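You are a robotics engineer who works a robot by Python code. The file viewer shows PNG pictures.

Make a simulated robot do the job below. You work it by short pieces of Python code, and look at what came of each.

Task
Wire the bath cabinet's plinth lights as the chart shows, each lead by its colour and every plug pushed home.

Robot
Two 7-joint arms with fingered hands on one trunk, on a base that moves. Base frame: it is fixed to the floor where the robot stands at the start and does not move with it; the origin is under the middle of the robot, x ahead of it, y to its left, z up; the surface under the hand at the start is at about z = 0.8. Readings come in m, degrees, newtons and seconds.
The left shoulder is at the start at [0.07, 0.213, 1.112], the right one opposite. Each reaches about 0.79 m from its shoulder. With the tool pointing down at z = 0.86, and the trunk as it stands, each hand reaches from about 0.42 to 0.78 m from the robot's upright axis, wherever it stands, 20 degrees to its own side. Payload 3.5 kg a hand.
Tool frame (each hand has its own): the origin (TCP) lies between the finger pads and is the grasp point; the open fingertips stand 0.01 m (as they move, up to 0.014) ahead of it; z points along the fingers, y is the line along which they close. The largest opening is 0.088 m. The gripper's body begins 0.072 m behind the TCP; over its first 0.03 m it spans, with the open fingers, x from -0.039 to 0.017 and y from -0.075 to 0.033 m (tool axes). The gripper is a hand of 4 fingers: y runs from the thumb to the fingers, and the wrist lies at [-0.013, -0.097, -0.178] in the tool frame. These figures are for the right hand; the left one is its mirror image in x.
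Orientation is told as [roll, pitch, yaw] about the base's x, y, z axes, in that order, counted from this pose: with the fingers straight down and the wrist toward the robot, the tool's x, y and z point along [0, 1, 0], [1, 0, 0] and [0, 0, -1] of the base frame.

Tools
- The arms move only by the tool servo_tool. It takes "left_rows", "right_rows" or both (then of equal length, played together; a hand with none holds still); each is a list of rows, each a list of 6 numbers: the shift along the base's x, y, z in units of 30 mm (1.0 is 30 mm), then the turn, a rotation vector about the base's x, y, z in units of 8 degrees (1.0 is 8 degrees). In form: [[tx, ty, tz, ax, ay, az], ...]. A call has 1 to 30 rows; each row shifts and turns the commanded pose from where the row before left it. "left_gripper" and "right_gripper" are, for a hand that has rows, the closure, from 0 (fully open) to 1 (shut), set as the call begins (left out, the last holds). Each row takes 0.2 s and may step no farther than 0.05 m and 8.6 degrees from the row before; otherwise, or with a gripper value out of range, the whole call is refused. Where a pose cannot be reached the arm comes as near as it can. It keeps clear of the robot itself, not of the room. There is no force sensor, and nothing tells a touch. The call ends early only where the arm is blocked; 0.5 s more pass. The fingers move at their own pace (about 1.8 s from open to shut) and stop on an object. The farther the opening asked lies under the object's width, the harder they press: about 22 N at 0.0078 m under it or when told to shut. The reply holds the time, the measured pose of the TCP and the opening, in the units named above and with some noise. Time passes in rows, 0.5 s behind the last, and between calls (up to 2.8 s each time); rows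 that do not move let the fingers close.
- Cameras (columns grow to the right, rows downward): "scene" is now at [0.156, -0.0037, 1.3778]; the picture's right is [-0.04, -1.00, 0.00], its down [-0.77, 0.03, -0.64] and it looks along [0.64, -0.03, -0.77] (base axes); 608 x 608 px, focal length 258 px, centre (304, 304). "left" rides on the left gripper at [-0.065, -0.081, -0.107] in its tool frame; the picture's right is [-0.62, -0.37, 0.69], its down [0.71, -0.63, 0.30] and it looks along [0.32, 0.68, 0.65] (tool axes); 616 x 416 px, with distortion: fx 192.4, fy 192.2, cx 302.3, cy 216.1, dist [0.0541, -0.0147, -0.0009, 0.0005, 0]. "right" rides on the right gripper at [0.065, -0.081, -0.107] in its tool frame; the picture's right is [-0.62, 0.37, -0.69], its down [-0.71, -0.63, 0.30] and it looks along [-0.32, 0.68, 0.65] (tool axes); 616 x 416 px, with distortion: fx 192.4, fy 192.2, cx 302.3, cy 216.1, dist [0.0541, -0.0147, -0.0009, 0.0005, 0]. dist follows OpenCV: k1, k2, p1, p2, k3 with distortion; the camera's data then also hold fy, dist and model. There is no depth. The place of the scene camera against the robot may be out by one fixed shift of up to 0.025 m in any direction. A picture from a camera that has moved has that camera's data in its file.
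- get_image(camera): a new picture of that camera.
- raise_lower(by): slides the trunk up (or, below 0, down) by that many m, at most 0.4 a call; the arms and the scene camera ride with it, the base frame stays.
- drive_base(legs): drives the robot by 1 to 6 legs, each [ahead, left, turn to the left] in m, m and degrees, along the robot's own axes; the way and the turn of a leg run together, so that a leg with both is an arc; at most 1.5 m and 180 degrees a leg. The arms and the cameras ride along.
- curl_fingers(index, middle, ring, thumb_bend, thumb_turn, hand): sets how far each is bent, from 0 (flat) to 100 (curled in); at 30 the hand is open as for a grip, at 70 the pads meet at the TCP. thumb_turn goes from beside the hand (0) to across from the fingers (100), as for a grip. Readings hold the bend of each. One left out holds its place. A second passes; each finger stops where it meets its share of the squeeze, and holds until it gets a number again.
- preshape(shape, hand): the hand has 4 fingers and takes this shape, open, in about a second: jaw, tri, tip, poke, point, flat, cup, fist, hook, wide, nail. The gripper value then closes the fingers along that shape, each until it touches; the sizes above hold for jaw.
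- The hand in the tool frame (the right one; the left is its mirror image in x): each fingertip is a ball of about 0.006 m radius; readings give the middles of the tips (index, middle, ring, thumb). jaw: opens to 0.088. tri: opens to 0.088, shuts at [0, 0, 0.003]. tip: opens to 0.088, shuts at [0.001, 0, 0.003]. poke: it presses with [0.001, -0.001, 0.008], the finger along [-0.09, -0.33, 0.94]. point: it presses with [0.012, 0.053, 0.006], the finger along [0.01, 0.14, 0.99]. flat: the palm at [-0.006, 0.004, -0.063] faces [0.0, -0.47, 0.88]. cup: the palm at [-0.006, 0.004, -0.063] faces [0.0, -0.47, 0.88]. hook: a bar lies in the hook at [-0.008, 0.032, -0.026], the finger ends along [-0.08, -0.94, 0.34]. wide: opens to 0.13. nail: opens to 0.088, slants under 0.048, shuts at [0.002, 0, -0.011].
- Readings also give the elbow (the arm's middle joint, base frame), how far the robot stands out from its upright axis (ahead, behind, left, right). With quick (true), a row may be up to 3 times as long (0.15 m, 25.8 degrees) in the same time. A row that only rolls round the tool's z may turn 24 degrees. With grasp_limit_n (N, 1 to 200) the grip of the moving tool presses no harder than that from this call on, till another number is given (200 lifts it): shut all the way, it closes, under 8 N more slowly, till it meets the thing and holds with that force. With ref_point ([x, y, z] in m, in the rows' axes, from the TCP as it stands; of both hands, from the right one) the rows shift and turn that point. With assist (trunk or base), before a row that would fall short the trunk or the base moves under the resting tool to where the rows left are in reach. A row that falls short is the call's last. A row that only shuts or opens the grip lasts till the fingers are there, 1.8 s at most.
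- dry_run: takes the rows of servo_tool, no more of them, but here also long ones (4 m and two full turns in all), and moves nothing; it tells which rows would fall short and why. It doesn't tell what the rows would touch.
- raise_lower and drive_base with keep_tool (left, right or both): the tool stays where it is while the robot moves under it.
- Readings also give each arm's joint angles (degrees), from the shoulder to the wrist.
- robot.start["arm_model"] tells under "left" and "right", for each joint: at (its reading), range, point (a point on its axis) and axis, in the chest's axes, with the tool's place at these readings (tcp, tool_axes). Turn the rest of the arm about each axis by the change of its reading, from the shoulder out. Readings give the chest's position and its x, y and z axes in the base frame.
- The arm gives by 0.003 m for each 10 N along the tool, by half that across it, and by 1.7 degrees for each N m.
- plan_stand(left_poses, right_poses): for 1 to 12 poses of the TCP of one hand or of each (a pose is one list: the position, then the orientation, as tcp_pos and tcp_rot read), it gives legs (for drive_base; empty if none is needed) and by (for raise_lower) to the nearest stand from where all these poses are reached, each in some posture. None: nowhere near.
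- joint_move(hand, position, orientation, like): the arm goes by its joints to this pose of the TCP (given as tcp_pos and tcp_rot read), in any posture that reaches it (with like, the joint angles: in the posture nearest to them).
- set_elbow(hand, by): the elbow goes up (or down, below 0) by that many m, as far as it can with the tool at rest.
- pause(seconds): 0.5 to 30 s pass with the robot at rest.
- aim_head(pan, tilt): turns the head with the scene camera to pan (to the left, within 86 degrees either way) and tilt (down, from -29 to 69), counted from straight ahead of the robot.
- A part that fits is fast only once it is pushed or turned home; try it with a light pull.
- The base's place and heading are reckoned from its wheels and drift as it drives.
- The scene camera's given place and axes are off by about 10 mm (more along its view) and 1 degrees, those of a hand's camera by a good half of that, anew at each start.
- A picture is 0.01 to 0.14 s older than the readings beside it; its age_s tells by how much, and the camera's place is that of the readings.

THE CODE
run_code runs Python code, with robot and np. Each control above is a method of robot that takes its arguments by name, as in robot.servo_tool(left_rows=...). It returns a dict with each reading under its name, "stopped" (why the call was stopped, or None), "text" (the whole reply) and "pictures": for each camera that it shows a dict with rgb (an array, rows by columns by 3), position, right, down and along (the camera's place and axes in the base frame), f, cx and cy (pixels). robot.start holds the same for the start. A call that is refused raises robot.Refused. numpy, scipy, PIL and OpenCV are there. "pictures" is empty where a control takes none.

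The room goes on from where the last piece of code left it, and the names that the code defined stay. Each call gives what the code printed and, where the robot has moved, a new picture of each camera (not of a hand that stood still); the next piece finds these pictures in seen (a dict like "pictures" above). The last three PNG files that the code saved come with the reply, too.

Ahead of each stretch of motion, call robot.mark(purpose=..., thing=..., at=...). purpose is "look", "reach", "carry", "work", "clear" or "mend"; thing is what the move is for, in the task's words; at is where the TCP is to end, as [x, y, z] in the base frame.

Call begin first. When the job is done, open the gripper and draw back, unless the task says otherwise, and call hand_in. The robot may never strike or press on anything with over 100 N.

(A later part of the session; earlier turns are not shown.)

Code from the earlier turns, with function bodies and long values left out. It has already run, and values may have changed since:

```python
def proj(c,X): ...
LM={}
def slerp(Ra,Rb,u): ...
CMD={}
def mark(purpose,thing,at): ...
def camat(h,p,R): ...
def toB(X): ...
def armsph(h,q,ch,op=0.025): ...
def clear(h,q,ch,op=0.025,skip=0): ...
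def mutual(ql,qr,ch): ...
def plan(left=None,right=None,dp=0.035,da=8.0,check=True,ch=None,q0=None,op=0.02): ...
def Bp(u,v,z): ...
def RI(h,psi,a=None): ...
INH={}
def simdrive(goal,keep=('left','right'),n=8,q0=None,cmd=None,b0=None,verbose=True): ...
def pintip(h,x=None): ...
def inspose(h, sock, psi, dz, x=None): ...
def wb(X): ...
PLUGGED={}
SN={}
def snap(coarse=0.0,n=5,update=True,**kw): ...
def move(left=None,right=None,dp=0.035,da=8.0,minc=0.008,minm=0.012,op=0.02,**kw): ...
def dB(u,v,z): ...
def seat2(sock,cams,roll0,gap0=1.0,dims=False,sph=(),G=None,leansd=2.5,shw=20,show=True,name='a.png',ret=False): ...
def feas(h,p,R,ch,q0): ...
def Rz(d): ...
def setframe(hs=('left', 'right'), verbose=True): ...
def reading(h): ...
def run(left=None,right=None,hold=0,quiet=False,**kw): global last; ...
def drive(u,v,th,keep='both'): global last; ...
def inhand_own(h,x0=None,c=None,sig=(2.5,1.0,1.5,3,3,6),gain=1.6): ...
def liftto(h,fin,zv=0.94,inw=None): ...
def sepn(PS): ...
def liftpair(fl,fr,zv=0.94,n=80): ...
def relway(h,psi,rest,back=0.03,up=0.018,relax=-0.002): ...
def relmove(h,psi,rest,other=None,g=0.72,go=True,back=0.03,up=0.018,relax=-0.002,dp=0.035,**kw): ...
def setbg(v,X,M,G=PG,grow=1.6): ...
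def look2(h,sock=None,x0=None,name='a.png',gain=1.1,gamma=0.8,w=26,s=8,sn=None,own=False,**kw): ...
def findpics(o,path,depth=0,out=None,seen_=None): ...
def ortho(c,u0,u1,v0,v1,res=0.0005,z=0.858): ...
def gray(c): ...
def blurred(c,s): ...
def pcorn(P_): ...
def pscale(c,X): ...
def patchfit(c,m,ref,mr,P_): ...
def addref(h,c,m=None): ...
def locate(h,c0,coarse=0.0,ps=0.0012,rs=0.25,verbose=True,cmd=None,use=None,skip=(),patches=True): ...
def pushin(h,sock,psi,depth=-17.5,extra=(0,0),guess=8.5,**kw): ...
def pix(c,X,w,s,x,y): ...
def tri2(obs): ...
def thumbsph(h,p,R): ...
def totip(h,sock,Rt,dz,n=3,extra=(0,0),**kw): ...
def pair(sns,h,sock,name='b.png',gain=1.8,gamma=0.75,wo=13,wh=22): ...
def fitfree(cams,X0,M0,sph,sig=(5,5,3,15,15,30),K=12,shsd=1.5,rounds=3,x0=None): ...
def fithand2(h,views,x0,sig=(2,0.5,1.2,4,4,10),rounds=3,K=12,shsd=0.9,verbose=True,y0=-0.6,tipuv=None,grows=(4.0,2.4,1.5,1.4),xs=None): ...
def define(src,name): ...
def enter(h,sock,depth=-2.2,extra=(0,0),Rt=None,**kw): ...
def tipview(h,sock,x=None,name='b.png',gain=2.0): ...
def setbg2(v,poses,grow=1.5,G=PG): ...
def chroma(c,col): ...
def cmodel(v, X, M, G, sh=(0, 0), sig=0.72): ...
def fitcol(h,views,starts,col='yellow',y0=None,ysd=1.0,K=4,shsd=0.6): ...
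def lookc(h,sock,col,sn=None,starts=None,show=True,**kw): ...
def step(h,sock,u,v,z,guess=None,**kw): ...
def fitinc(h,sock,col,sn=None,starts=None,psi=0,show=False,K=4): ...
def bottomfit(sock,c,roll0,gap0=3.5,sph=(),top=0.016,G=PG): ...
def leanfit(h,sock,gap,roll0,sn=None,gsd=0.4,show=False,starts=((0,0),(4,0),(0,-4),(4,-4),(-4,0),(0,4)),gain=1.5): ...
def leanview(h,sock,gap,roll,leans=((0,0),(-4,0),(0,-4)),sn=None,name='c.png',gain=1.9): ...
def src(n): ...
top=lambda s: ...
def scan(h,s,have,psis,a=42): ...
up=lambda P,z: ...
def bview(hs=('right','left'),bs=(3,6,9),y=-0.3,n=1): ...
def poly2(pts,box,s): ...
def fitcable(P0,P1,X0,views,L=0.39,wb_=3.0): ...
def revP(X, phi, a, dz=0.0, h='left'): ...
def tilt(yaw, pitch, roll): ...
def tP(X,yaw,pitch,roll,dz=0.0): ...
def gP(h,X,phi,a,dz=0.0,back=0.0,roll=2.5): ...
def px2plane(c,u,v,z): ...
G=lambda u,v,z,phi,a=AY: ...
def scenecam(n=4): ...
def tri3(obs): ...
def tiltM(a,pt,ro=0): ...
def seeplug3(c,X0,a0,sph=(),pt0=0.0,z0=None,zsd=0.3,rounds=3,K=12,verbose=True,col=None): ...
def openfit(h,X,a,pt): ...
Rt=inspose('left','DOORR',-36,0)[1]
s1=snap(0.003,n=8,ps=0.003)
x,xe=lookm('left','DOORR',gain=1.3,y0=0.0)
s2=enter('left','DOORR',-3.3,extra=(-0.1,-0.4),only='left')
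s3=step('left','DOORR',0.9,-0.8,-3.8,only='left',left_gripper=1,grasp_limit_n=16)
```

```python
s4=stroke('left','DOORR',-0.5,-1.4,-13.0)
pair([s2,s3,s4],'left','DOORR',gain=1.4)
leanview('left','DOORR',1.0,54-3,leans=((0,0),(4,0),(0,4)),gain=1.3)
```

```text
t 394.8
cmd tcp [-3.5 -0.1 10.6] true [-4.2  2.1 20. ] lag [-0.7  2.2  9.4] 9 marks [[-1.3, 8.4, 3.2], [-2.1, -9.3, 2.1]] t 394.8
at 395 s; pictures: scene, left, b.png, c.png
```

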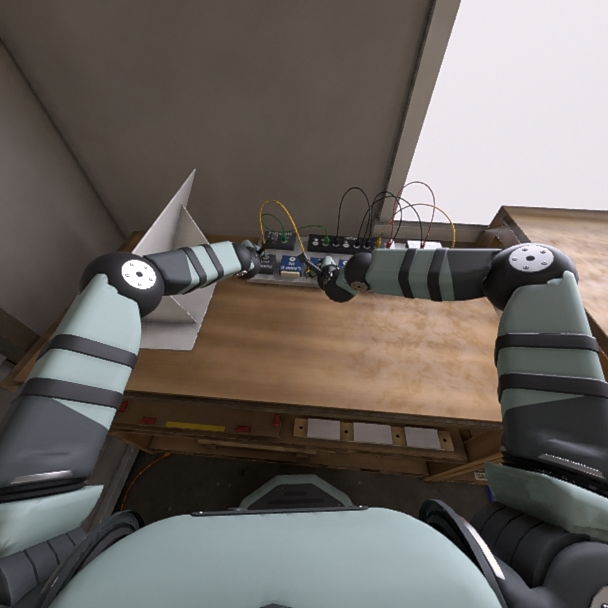

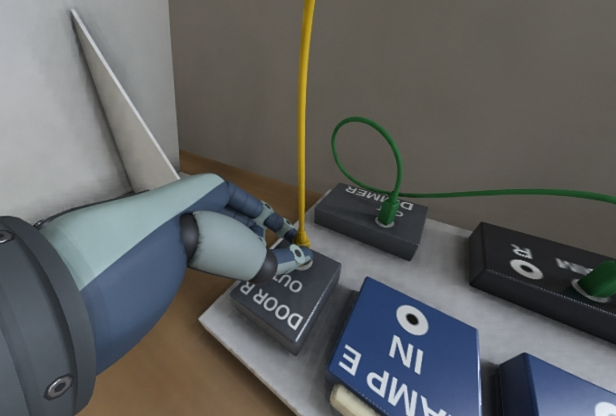

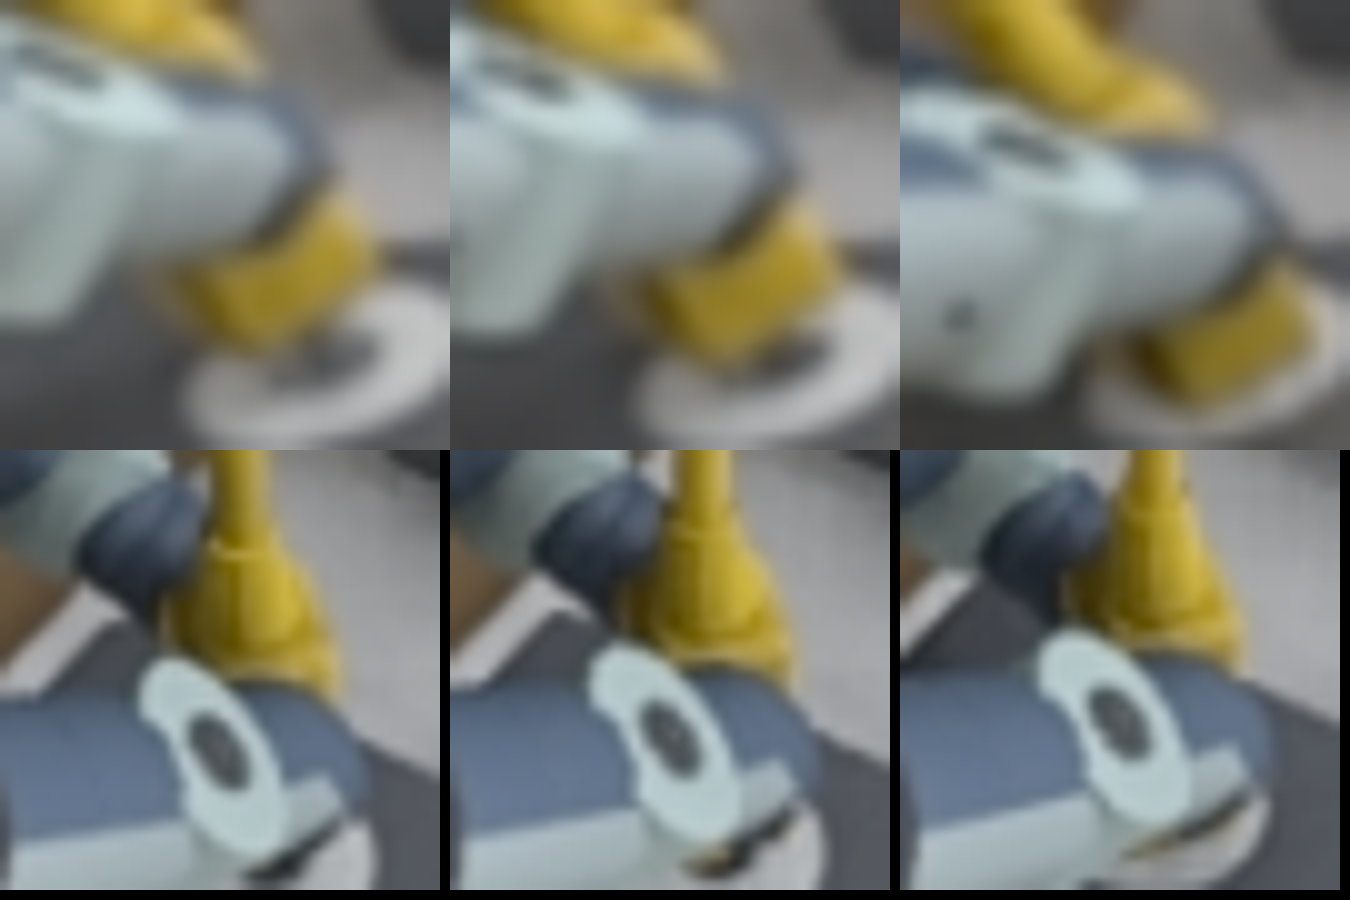

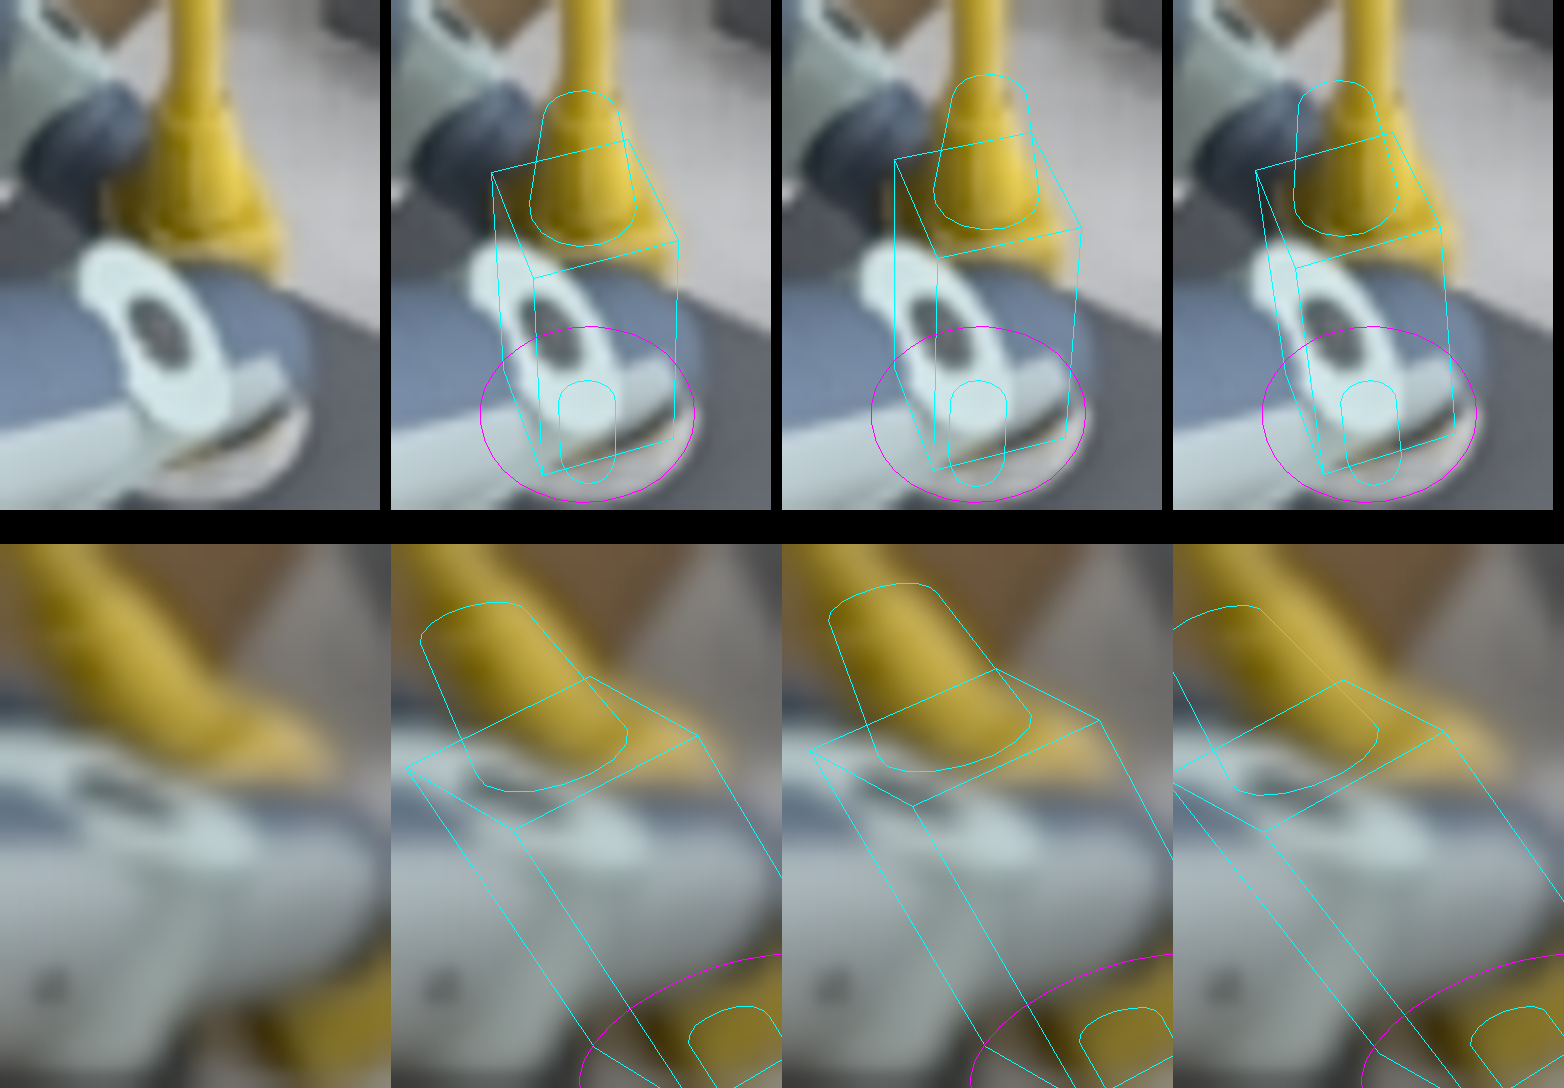

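```python
s5=step('left','DOORR',0.3,1.5,12.8,guess=1.0,only='left')
pair([s3,s4,s5],'left','DOORR',gain=1.4)
PLUGGED['DOORR']='yellow'
goal=(0.24,0.25,26,1.093)
OL=(Bp(0.82,0.36,0.93),RI('left',-42));OR=(Bp(0.93,0.15,0.905),RI('right',40))
PS=relmove('left',-36,[OL],other=[OR],go=False,back=0.035,up=0.018,relax=-0.001)
q0={h:plan.Q[h][-1] for h in plan.Q}
q,ch=simdrive(goal,q0=q0,cmd={'left':OL,'right':OR});print(mutual(q['left'],q['right'],ch))
ok,qr,mg=feas('right',*inspose('right','R',20,-0.008),ch,q['right']);print(ok,mg,qr.round(0),mutual(q['left'],qr,ch))
for pl,hl in(((0.82,0.36,0.91),-42),((0.85,0.35,0.91),-50),((0.86,0.37,0.91),-45),((0.88,0.38,0.91),-40)):
    okl,ql,ml=feas('left',Bp(*pl),RI('left',hl),ch,q['left']);c=camat('left',Bp(*pl),RI('left',hl));print(pl,hl,okl,int(ml),clear('left',ql,ch,0.03),mutual(ql,qr,ch),toB(LM['R']-c['position']).round(3),proj(c,LM['R']).round(0))
```

```text
t 396.5
cmd tcp [-3.2  1.4 23.4] true [-4.   2.1 22.2] lag [-0.8  0.7 -1.2] 12 marks [[-1.3, 8.4, 3.2], [-0.5, -8.7, 1.2]] t 396.5
left rows 7 ikerr [0.    0.001] clear (0.021, 'mods', 7, 1) end (0.046, 'chart', 22) q [128, 28, 35, 112, 27, 36, 39] min [103, 3, 35, 58, 27, 20, 38] max [128, 28, 39, 112, 30, 36, 41]
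right rows 7 ikerr [0.    0.001] clear (0.041, 'mods', 7, 7) end (0.041, 'mods', 7) q [103, 13, 65, 78, 58, 40, 46] min [103, 13, 58, 78, 33, 37, 25] max [106, 23, 65, 94, 58, 40, 46]
left cables (0.101, 'g', 0, 1)
right cables (0.086, 'Ci', 4, 7)
mutual (0.067, 0)
every row is in reach
 drive left err 0.0 (0.046, 'chart', 22, np.float64(0.0)) [118.  -9.  54.  88.  37.  28.  48.]
 drive right err 0.0 (0.041, 'mods', 7, np.float64(0.0)) [115.  63.  53. 109.  54.  49.  39.]
0.127
True 28.11237150224489 [95. 30. 64. 47. 56. 34. 38.] 0.097
(0.82, 0.36, 0.91) -42 True 10 (0.046, 'chart', 21) 0.099 [ 0.332 -0.146 -0.171] [495. 196.]
(0.85, 0.35, 0.91) -50 True 10 (0.017, 'chart', 21) 0.086 [ 0.307 -0.148 -0.171] [460. 190.]
(0.86, 0.37, 0.91) -45 True 9 (0.014, 'chart', 21) 0.09 [ 0.294 -0.161 -0.171] [498. 207.]
(0.88, 0.38, 0.91) -40 True 6 (0.018, 'chart', 21) 0.078 [ 0.27  -0.163 -0.171] [535. 233.]
at 397 s; pictures: scene, b.png
```

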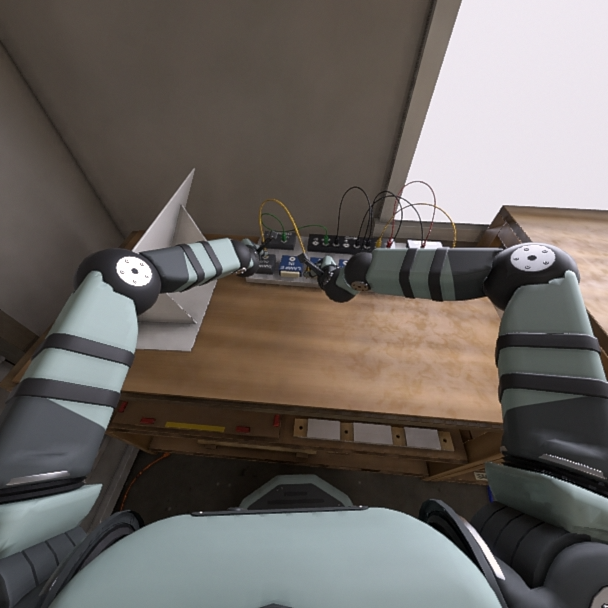

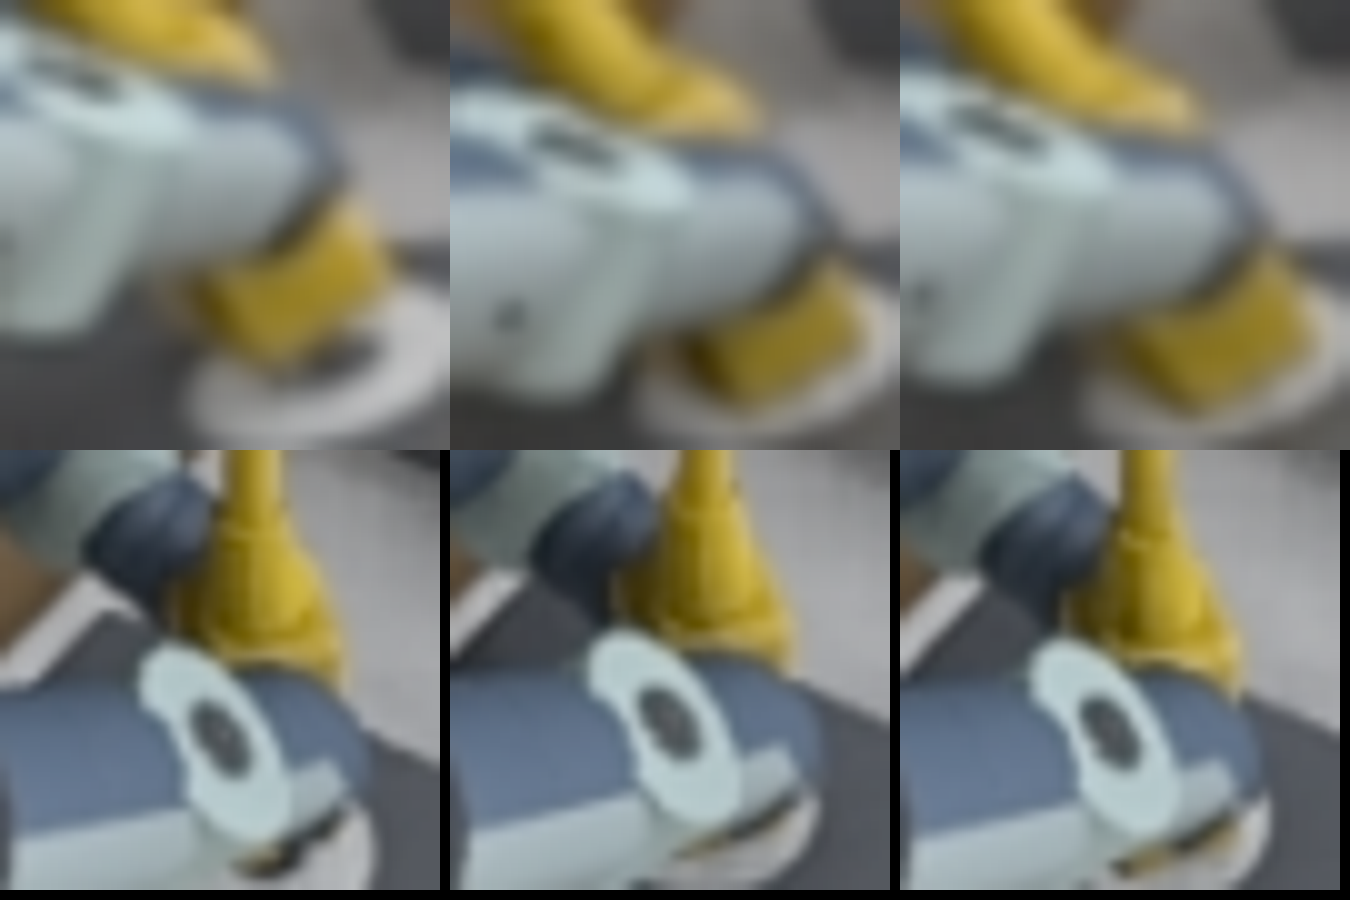

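```python
goal=(0.24,0.235,26,1.093)
OL=(Bp(0.84,0.345,0.875),RI('left',-42));OR=(Bp(0.93,0.14,0.905),RI('right',35))
PS=relmove('left',-36,[(Bp(0.89,0.35,0.90),RI('left',-40)),OL],other=[OR],go=False,back=0.035,up=0.018,relax=-0.001)
q0={h:plan.Q[h][-1] for h in plan.Q}
q,ch=simdrive(goal,q0=q0,cmd={'left':OL,'right':OR});print(mutual(q['left'],q['right'],ch))
ok,qr,mg=feas('right',*inspose('right','R',20,-0.008),ch,q['right']);print(ok,mg,qr.round(0),mutual(q['left'],qr,ch))
c=camat('left',*OL);X,r_=armsph('right',qr,ch,0.012)
for dz in(0,0.008,0.016):
    d=LM['R']+[0,0,dz]-c['position'];L_=np.linalg.norm(d);d/=L_;t=np.clip((X-c['position'])@d,0,L_);D=np.linalg.norm(X-c['position']-t[:,None]*d,axis=1)-r_;print(dz,D.min().round(3),D.argmin(),L_.round(3),proj(c,LM['R']).round(0))
```

```text
left rows 6 ikerr [0.    0.001] clear (0.021, 'mods', 7, 1) end (0.033, 'chart', 20) q [118, 23, 34, 104, 22, 39, 38] min [103, 3, 34, 58, 22, 20, 38] max [119, 23, 39, 104, 29, 39, 40]
right rows 6 ikerr [0.    0.002] clear (0.042, 'mods', 7, 6) end (0.042, 'mods', 7) q [102, 11, 67, 75, 64, 41, 52] min [102, 11, 58, 75, 33, 37, 25] max [106, 23, 67, 94, 64, 41, 52]
left cables (0.102, 'g', 0, 1)
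right cables (0.08, 'Ci', 4, 6)
mutual (0.067, 0)
every row is in reach
 drive left err 0.0 (0.033, 'chart', 20, np.float64(0.0)) [108. -12.  51.  79.  32.  30.  42.]
 drive right err 0.0 (0.042, 'mods', 7, np.float64(0.0)) [112.  57.  57. 107.  65.  50.  52.]
0.1
True 27.496921769427885 [94. 26. 62. 43. 57. 32. 39.] 0.083
0 0.012 1 0.365 [502. 179.]
0.008 0.007 1 0.362 [502. 179.]
0.016 0.001 3 0.359 [502. 179.]
at 397 s; pictures: scene
```

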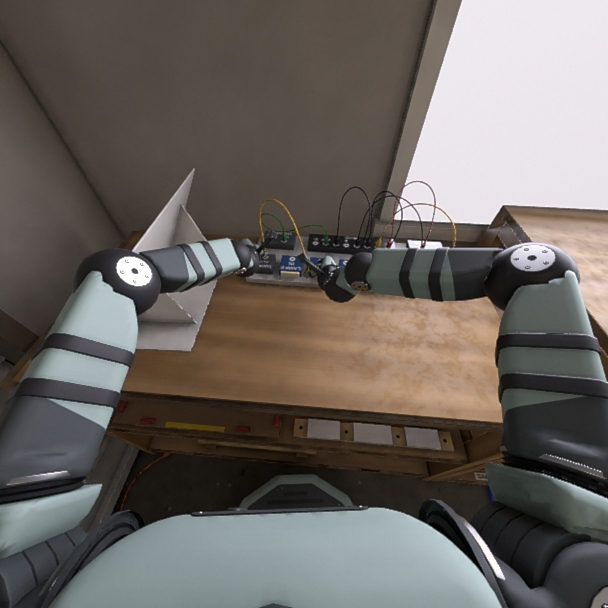

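```python
mark('clear','yellow plug in DOOR R',OL[0])
run(**PS,left_gripper=0.72)
sn=snap(0.005,n=8,ps=0.003)
seat2('DOORR',[sn['left']['c'],sn['right']['c']],51)
addref('left',sn['left']['c'],sn['left']['m']);addref('right',sn['right']['c'],sn['right']['m'])
```

```text
left cmd B [0.84  0.345 0.875] read-cmd [0.3 1.4 0.5] rot [-0.4  0.  -0.1] tips [[0.0, 18.3, 4.1], [0.6, -19.1, 4.0]] q [119, 23, 34, 105, 21, 40, 38]
right cmd B [0.93  0.14  0.905] read-cmd [0.6 0.3 1. ] rot [-0.4 -0.1  0.5] tips [[1.5, 9.8, 2.9], [0.0, -9.8, 1.8]] q [102, 12, 66, 77, 64, 41, 52]
t 399.3
left loc d [-0.4 -0.5  1.1] [-0.23 -0.18  0.04] sd [1.05 0.3  0.91] E R h3 doorrt doorrn-1 rms 0.11
right loc d [ 0.1 -0.   1.6] [-0.18  0.11  0.47] sd [0.16 0.12 0.24] E D R doorrt et dt doorlt rt an-1 dn+1 en-1 en+1 drivern+1 dimmern-1 dimmern+1 hubn-1 rms 0.22
DOORR gap 1.70 lean u -0.2 v 1.4 roll 51 sd [0.06 0.14 0.1 ] shift [ 0.11 -0.03  0.68  0.26 -0.22  0.81] {} cost 2829
at 399 s; pictures: scene, right, left, a.png
```

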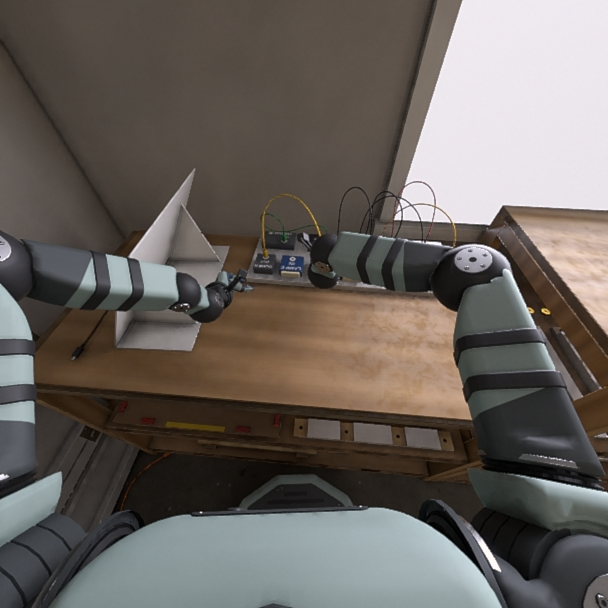

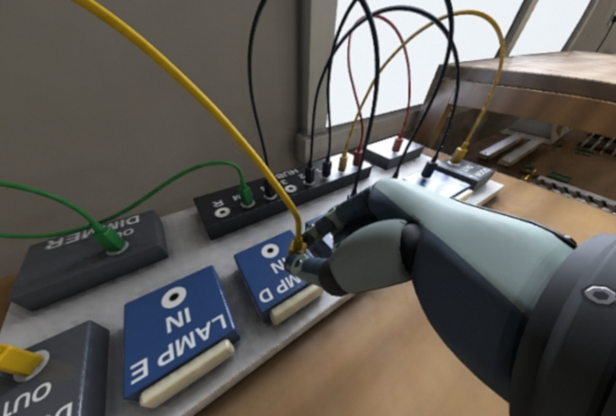

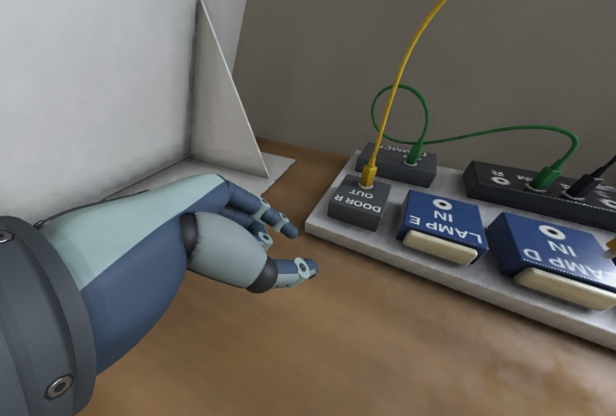

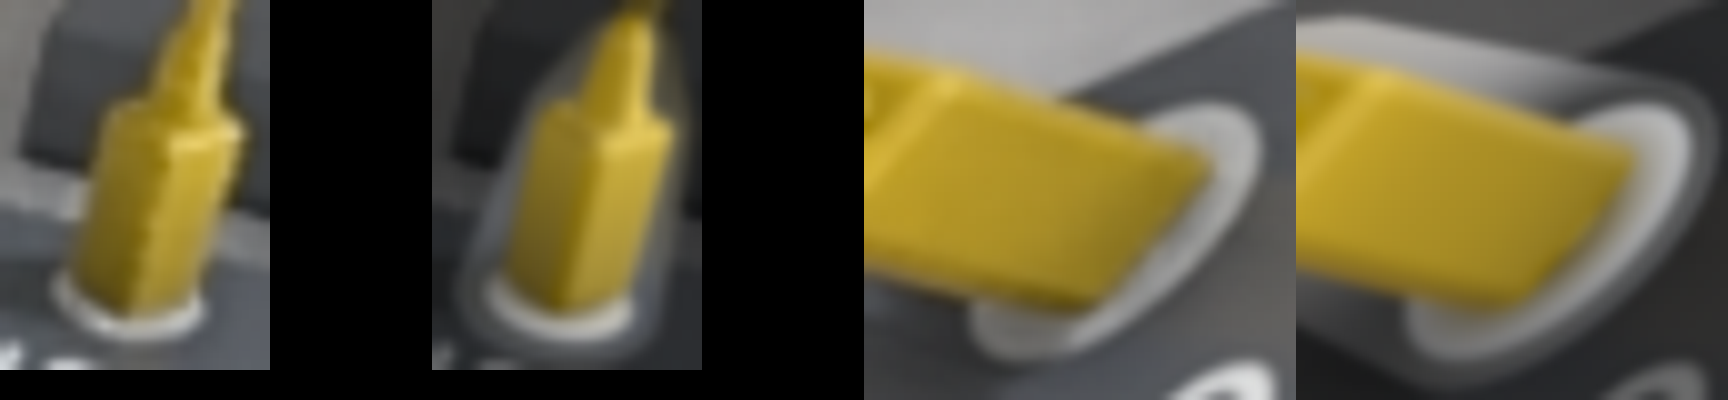

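```python
mark('carry','second yellow lead to hub R',inspose('right','R',20,0.012)[0])
old=dict(CMD)
drive(*goal[:3],keep='both')
for h in('left','right'): CMD[h]=reading(h)
sn=snap(0.014,n=6,ps=0.006,rs=0.8);sn=snap(0.003,n=8,ps=0.003,rs=0.4);setframe()
for h in sn: print(h,toB(sn[h]['p']).round(4))
x,xe=lookm('right','R',gain=1.4,y0=0.5)
```

```text
drive [0.027 0.082] 19.1 t 402.8 stopped None [ 0.238  0.229 26.216  1.096]
  left moved [ 1.7 -2.2 -0.5] [ 0.1  0.2 -0.1] q [108.8, -11.7, 50.6, 80.5, 31.6, 30.6, 42.5]
  right moved [ 1.3 -4.1 -0.5] [ 0.1 -0.4 -0.4] q [112.1, 57.9, 57.6, 108.2, 66.1, 50.9, 52.7]
left loc d [-1.4 -0.6  0.3] [ 0.21 -0.17  0.28] sd [0.57 0.26 0.52] E R h3 doorrt dn-1 doorrn-1 doorrn+1 dimmerc rms 0.07
right loc d [-1.2  0.8  0.6] [0.12 0.19 0.18] sd [0.13 0.1  0.21] E D R doorrt et dt at doorlt rt dn+1 en-1 en+1 doorln-1 doorln+1 drivern+1 dimmern-1 dimmern+1 hubn-1 dimmerc rms 0.12
left loc d [-0. -0.  0.] [ 0.01 -0.01  0.  ] sd [0.55 0.26 0.5 ] E R h3 doorrt dn-1 doorrn-1 doorrn+1 dimmerc rms 0.07
right loc d [ 0. -0.  0.] [0. 0. 0.] sd [0.13 0.1  0.2 ] E D R doorrt et dt at doorlt rt dn+1 en-1 en+1 doorln-1 doorln+1 drivern+1 dimmern-1 dimmern+1 hubn-1 dimmerc rms 0.11
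frame yaw -0.95 off at hands [[3.7, -9.1, 0.5], [0.6, -11.4, 0.2]] base [ 0.237  0.227 26.451  1.096]
left [0.84   0.3417 0.8759]
right [0.9307 0.1369 0.9067]
edge fit [ 2.1  1.3  0.4 42.6 -1.7  2.9] [-17.2   0.6  19.2] y0 0.5
  cost 1585 edge 76 [ 5.2  0.7  0.1 44.1 -0.5  1.6] tip [-19.1   0.5  21.7]
  cost 1606 edge 77 [ 5.2  0.7  0.4 44.9 -0.5  2.2] tip [-18.6   0.5  22.1]
  cost 1634 edge 77 [ 5.1  0.7  0.3 44.8 -0.5  1.9] tip [-18.7   0.5  22. ]
  cost 1868 edge 90 [ 4.   0.8  0.8 45.6 -1.3  1.2] tip [-17.2   0.2  21.7]
edge tip-socket (u,v,z) mm [-136.71  -31.05   23.06] lean deg [-0.5  1.8]
fit tip-socket (u,v,z) mm [-136.31  -30.65   19.96] lean deg [1.6 1.7]
at 403 s; pictures: scene, right, left, a.png
```

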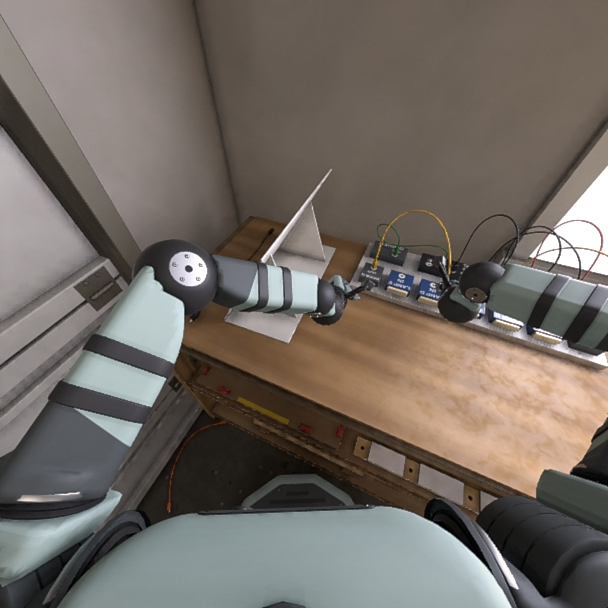

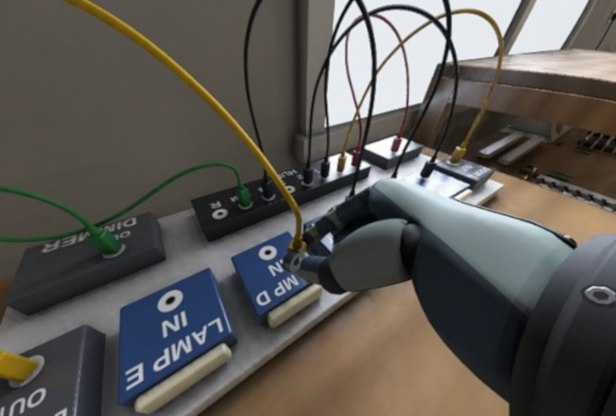

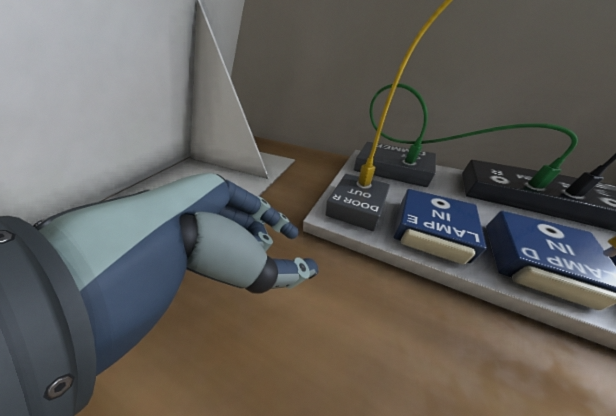

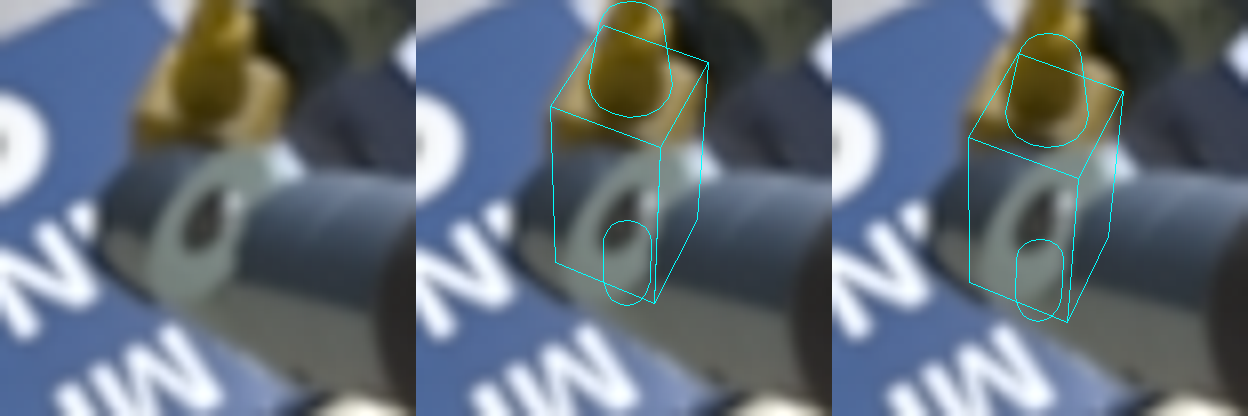

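```python
INH['right']=np.array([3.5,0.9,0.2,43.5,-0.8,2])
T=inspose('right','R',19,0.013)
W=[(Bp(0.99,0.162,0.908),slerp(CMD['right'][1],T[1],0.7)),(T[0]+dB(-25,1,4),T[1]),T]
if move(right=W,op=0.012,dp=0.028,only='right'):
    s0=snap(0.004,n=8,ps=0.003)
    x,xe=lookm('right','R',gain=1.6,y0=0.5)
    tipview('right','R',x,gain=1.6)
```

```text
right rows 7 ikerr [0.    0.002] clear (0.032, 'mods', 7, 7) end (0.032, 'mods', 7) q [97, 25, 59, 45, 60, 31, 44] min [97, 25, 58, 45, 60, 31, 44] max [112, 57, 61, 107, 73, 51, 61]
right cables (0.001, 'g', 2, 7)
mutual (0.06, 3)
every row is in reach
left cmd B [0.84   0.3417 0.8759] read-cmd [-0.2  0.6  0. ] rot [-0.2  0.2 -0. ] tips [[0.0, 18.3, 4.1], [0.6, -19.1, 4.0]] q [109, -12, 51, 81, 32, 31, 43]
right cmd B [1.0677 0.1687 0.8981] read-cmd [-2.7 -0.2  1. ] rot [-0.1 -0.   0.2] tips [[1.5, 9.8, 2.9], [-0.1, -8.8, 1.8]] q [99, 26, 58, 49, 61, 32, 46]
t 406.0
left loc d [-0.   0.1  0.1] [-0.02  0.05  0.04] sd [0.48 0.28 0.5 ] E R h3 dt rt dn-1 dn+1 en-1 doorrn-1 dimmerc rms 0.18
right loc d [-2.2  0.5  0.5] [0.01 0.04 0.03] sd [0.3  0.54 0.8 ] D dt rt dn+1 rms 0.12
edge fit [ 4.5  0.  -0.5 41.1 -2.4 -0.9] [-19.9  -1.1  19.7] y0 0.5
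  cost 1063 edge 129 [ 3.6  0.7  0.3 44.  -0.8  1.2] tip [-17.8   0.3  20.6]
  cost 1073 edge 130 [ 3.6  0.7  0.4 44.  -0.8  1.1] tip [-17.8   0.3  20.7]
  cost 1075 edge 130 [ 3.6  0.7  0.4 44.  -0.9  1.2] tip [-17.8   0.3  20.7]
  cost 1075 edge 130 [ 3.7  0.7  0.4 44.  -0.8  1.2] tip [-17.8   0.3  20.7]
edge tip-socket (u,v,z) mm [-4.43  1.41 12.53] lean deg [-2.8  0.8]
fit tip-socket (u,v,z) mm [-1.98  0.82 13.4 ] lean deg [0.5 0.1]
at 406 s; pictures: scene, right, a.png, b.png
```

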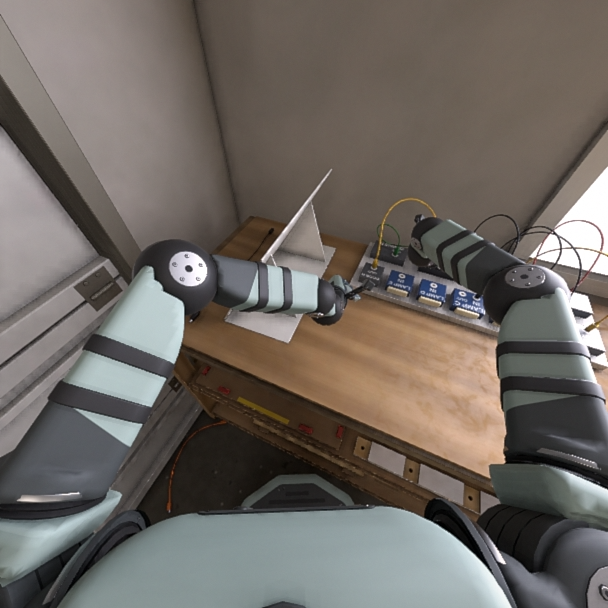

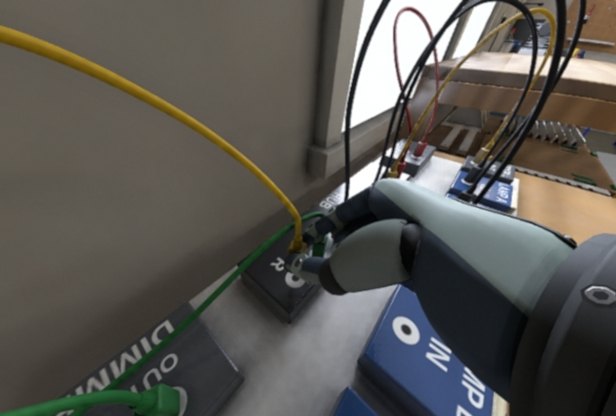

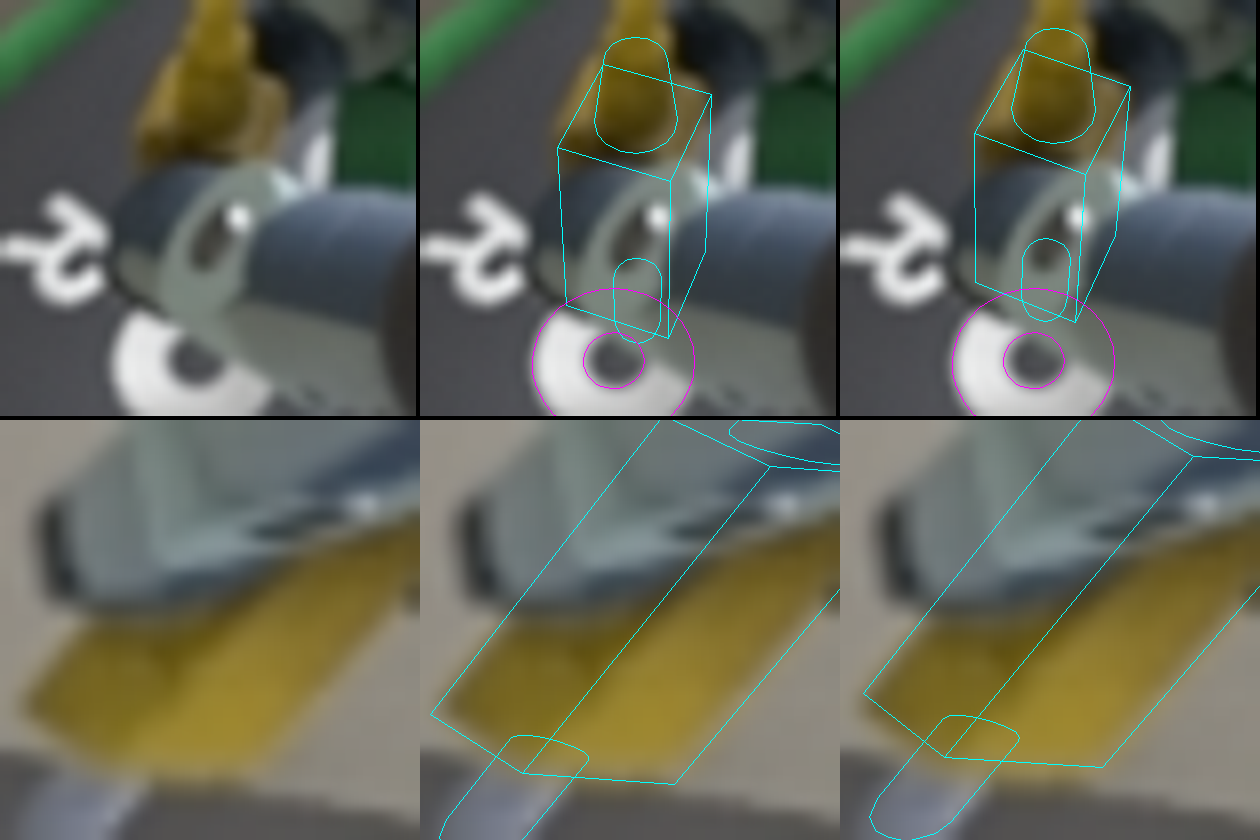

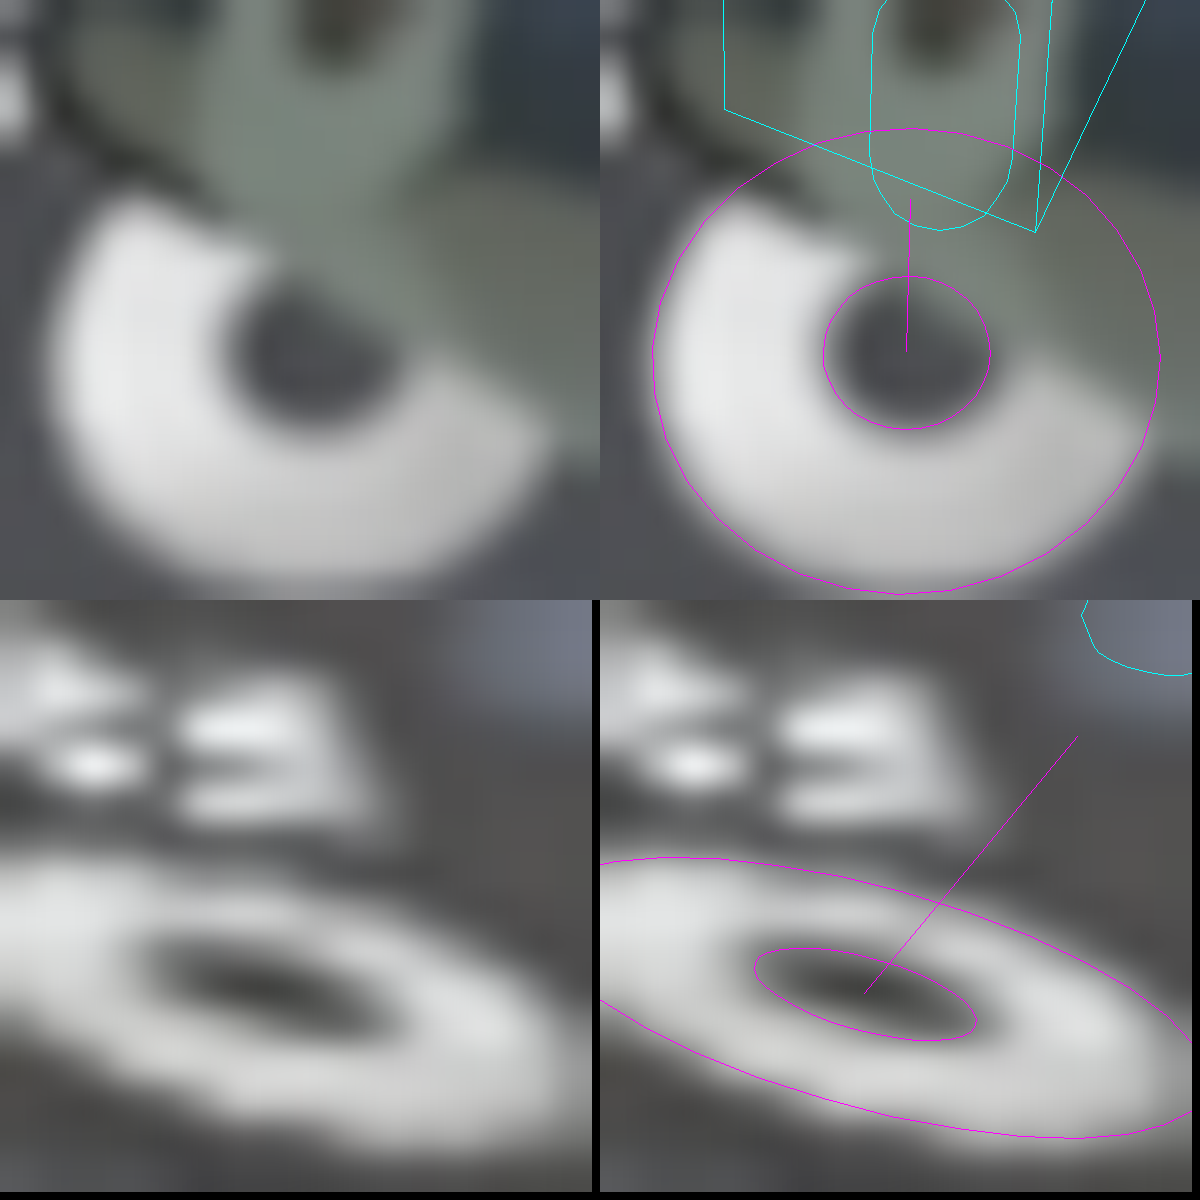

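```python
addref('right',SN['right']['c'],SN['right']['m'])
INH['right']=np.array([3.6,1.0,0.3,44,-0.8,1.2])
Rt=inspose('right','R',19,0)[1]
totip('right','R',Rt,0.0048,extra=(-1.3,0.5),only='right')
s1=snap(0.0,n=8,ps=0.003)
x,xe=lookm('right','R',gain=1.6,y0=0.8)
tipview('right','R',x,gain=1.6)
```

```text
left cmd B [0.84   0.3418 0.876 ] read-cmd [-0.1  0.5 -0.1] rot [-0.2  0.1 -0.1] tips [[0.0, 18.3, 4.1], [0.6, -19.1, 4.0]] q [109, -12, 51, 81, 32, 31, 43]
right cmd B [1.0663 0.1693 0.89  ] read-cmd [ 1.4 -1.4 -0.3] rot [-0.2 -0.1  0.2] tips [[1.5, 9.8, 2.9], [-0.1, -8.8, 1.8]] q [98, 25, 57, 46, 60, 31, 45]
t 407.3
left loc d [-0.2 -0.1 -0. ] [-0.03 -0.01  0.03] sd [0.54 0.31 0.6 ] E h3 dt dn-1 dn+1 en-1 dimmerc rms 0.16
right loc d [ 1.5 -0.  -0.7] [ 0.01 -0.06  0.15] sd [0.26 0.36 0.68] D dt at rt an+1 rms 0.64
edge fit [ 4.4  1.5  0.2 42.7 -2.1 -0.3] [-18.9   0.6  20.7] y0 0.8
  cost 1007 edge 126 [ 4.   0.9  0.6 44.9  0.1 -1.4] tip [-17.7   1.   21.5]
  cost 1009 edge 125 [ 3.9  0.9  0.5 44.6 -0.3 -1.2] tip [-17.7   0.7  21.2]
  cost 1025 edge 126 [ 4.   1.   0.6 44.7 -0.2 -1.4] tip [-17.7   0.8  21.3]
  cost 1041 edge 126 [ 4.   0.9  0.6 44.9 -0.  -1.5] tip [-17.6   0.9  21.5]
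edge tip-socket (u,v,z) mm [-0.38  0.29  3.32] lean deg [-1.6  0.8]
fit tip-socket (u,v,z) mm [0.99 0.42 3.68] lean deg [ 1.2 -0.5]
at 407 s; pictures: scene, right, a.png, b.png
```

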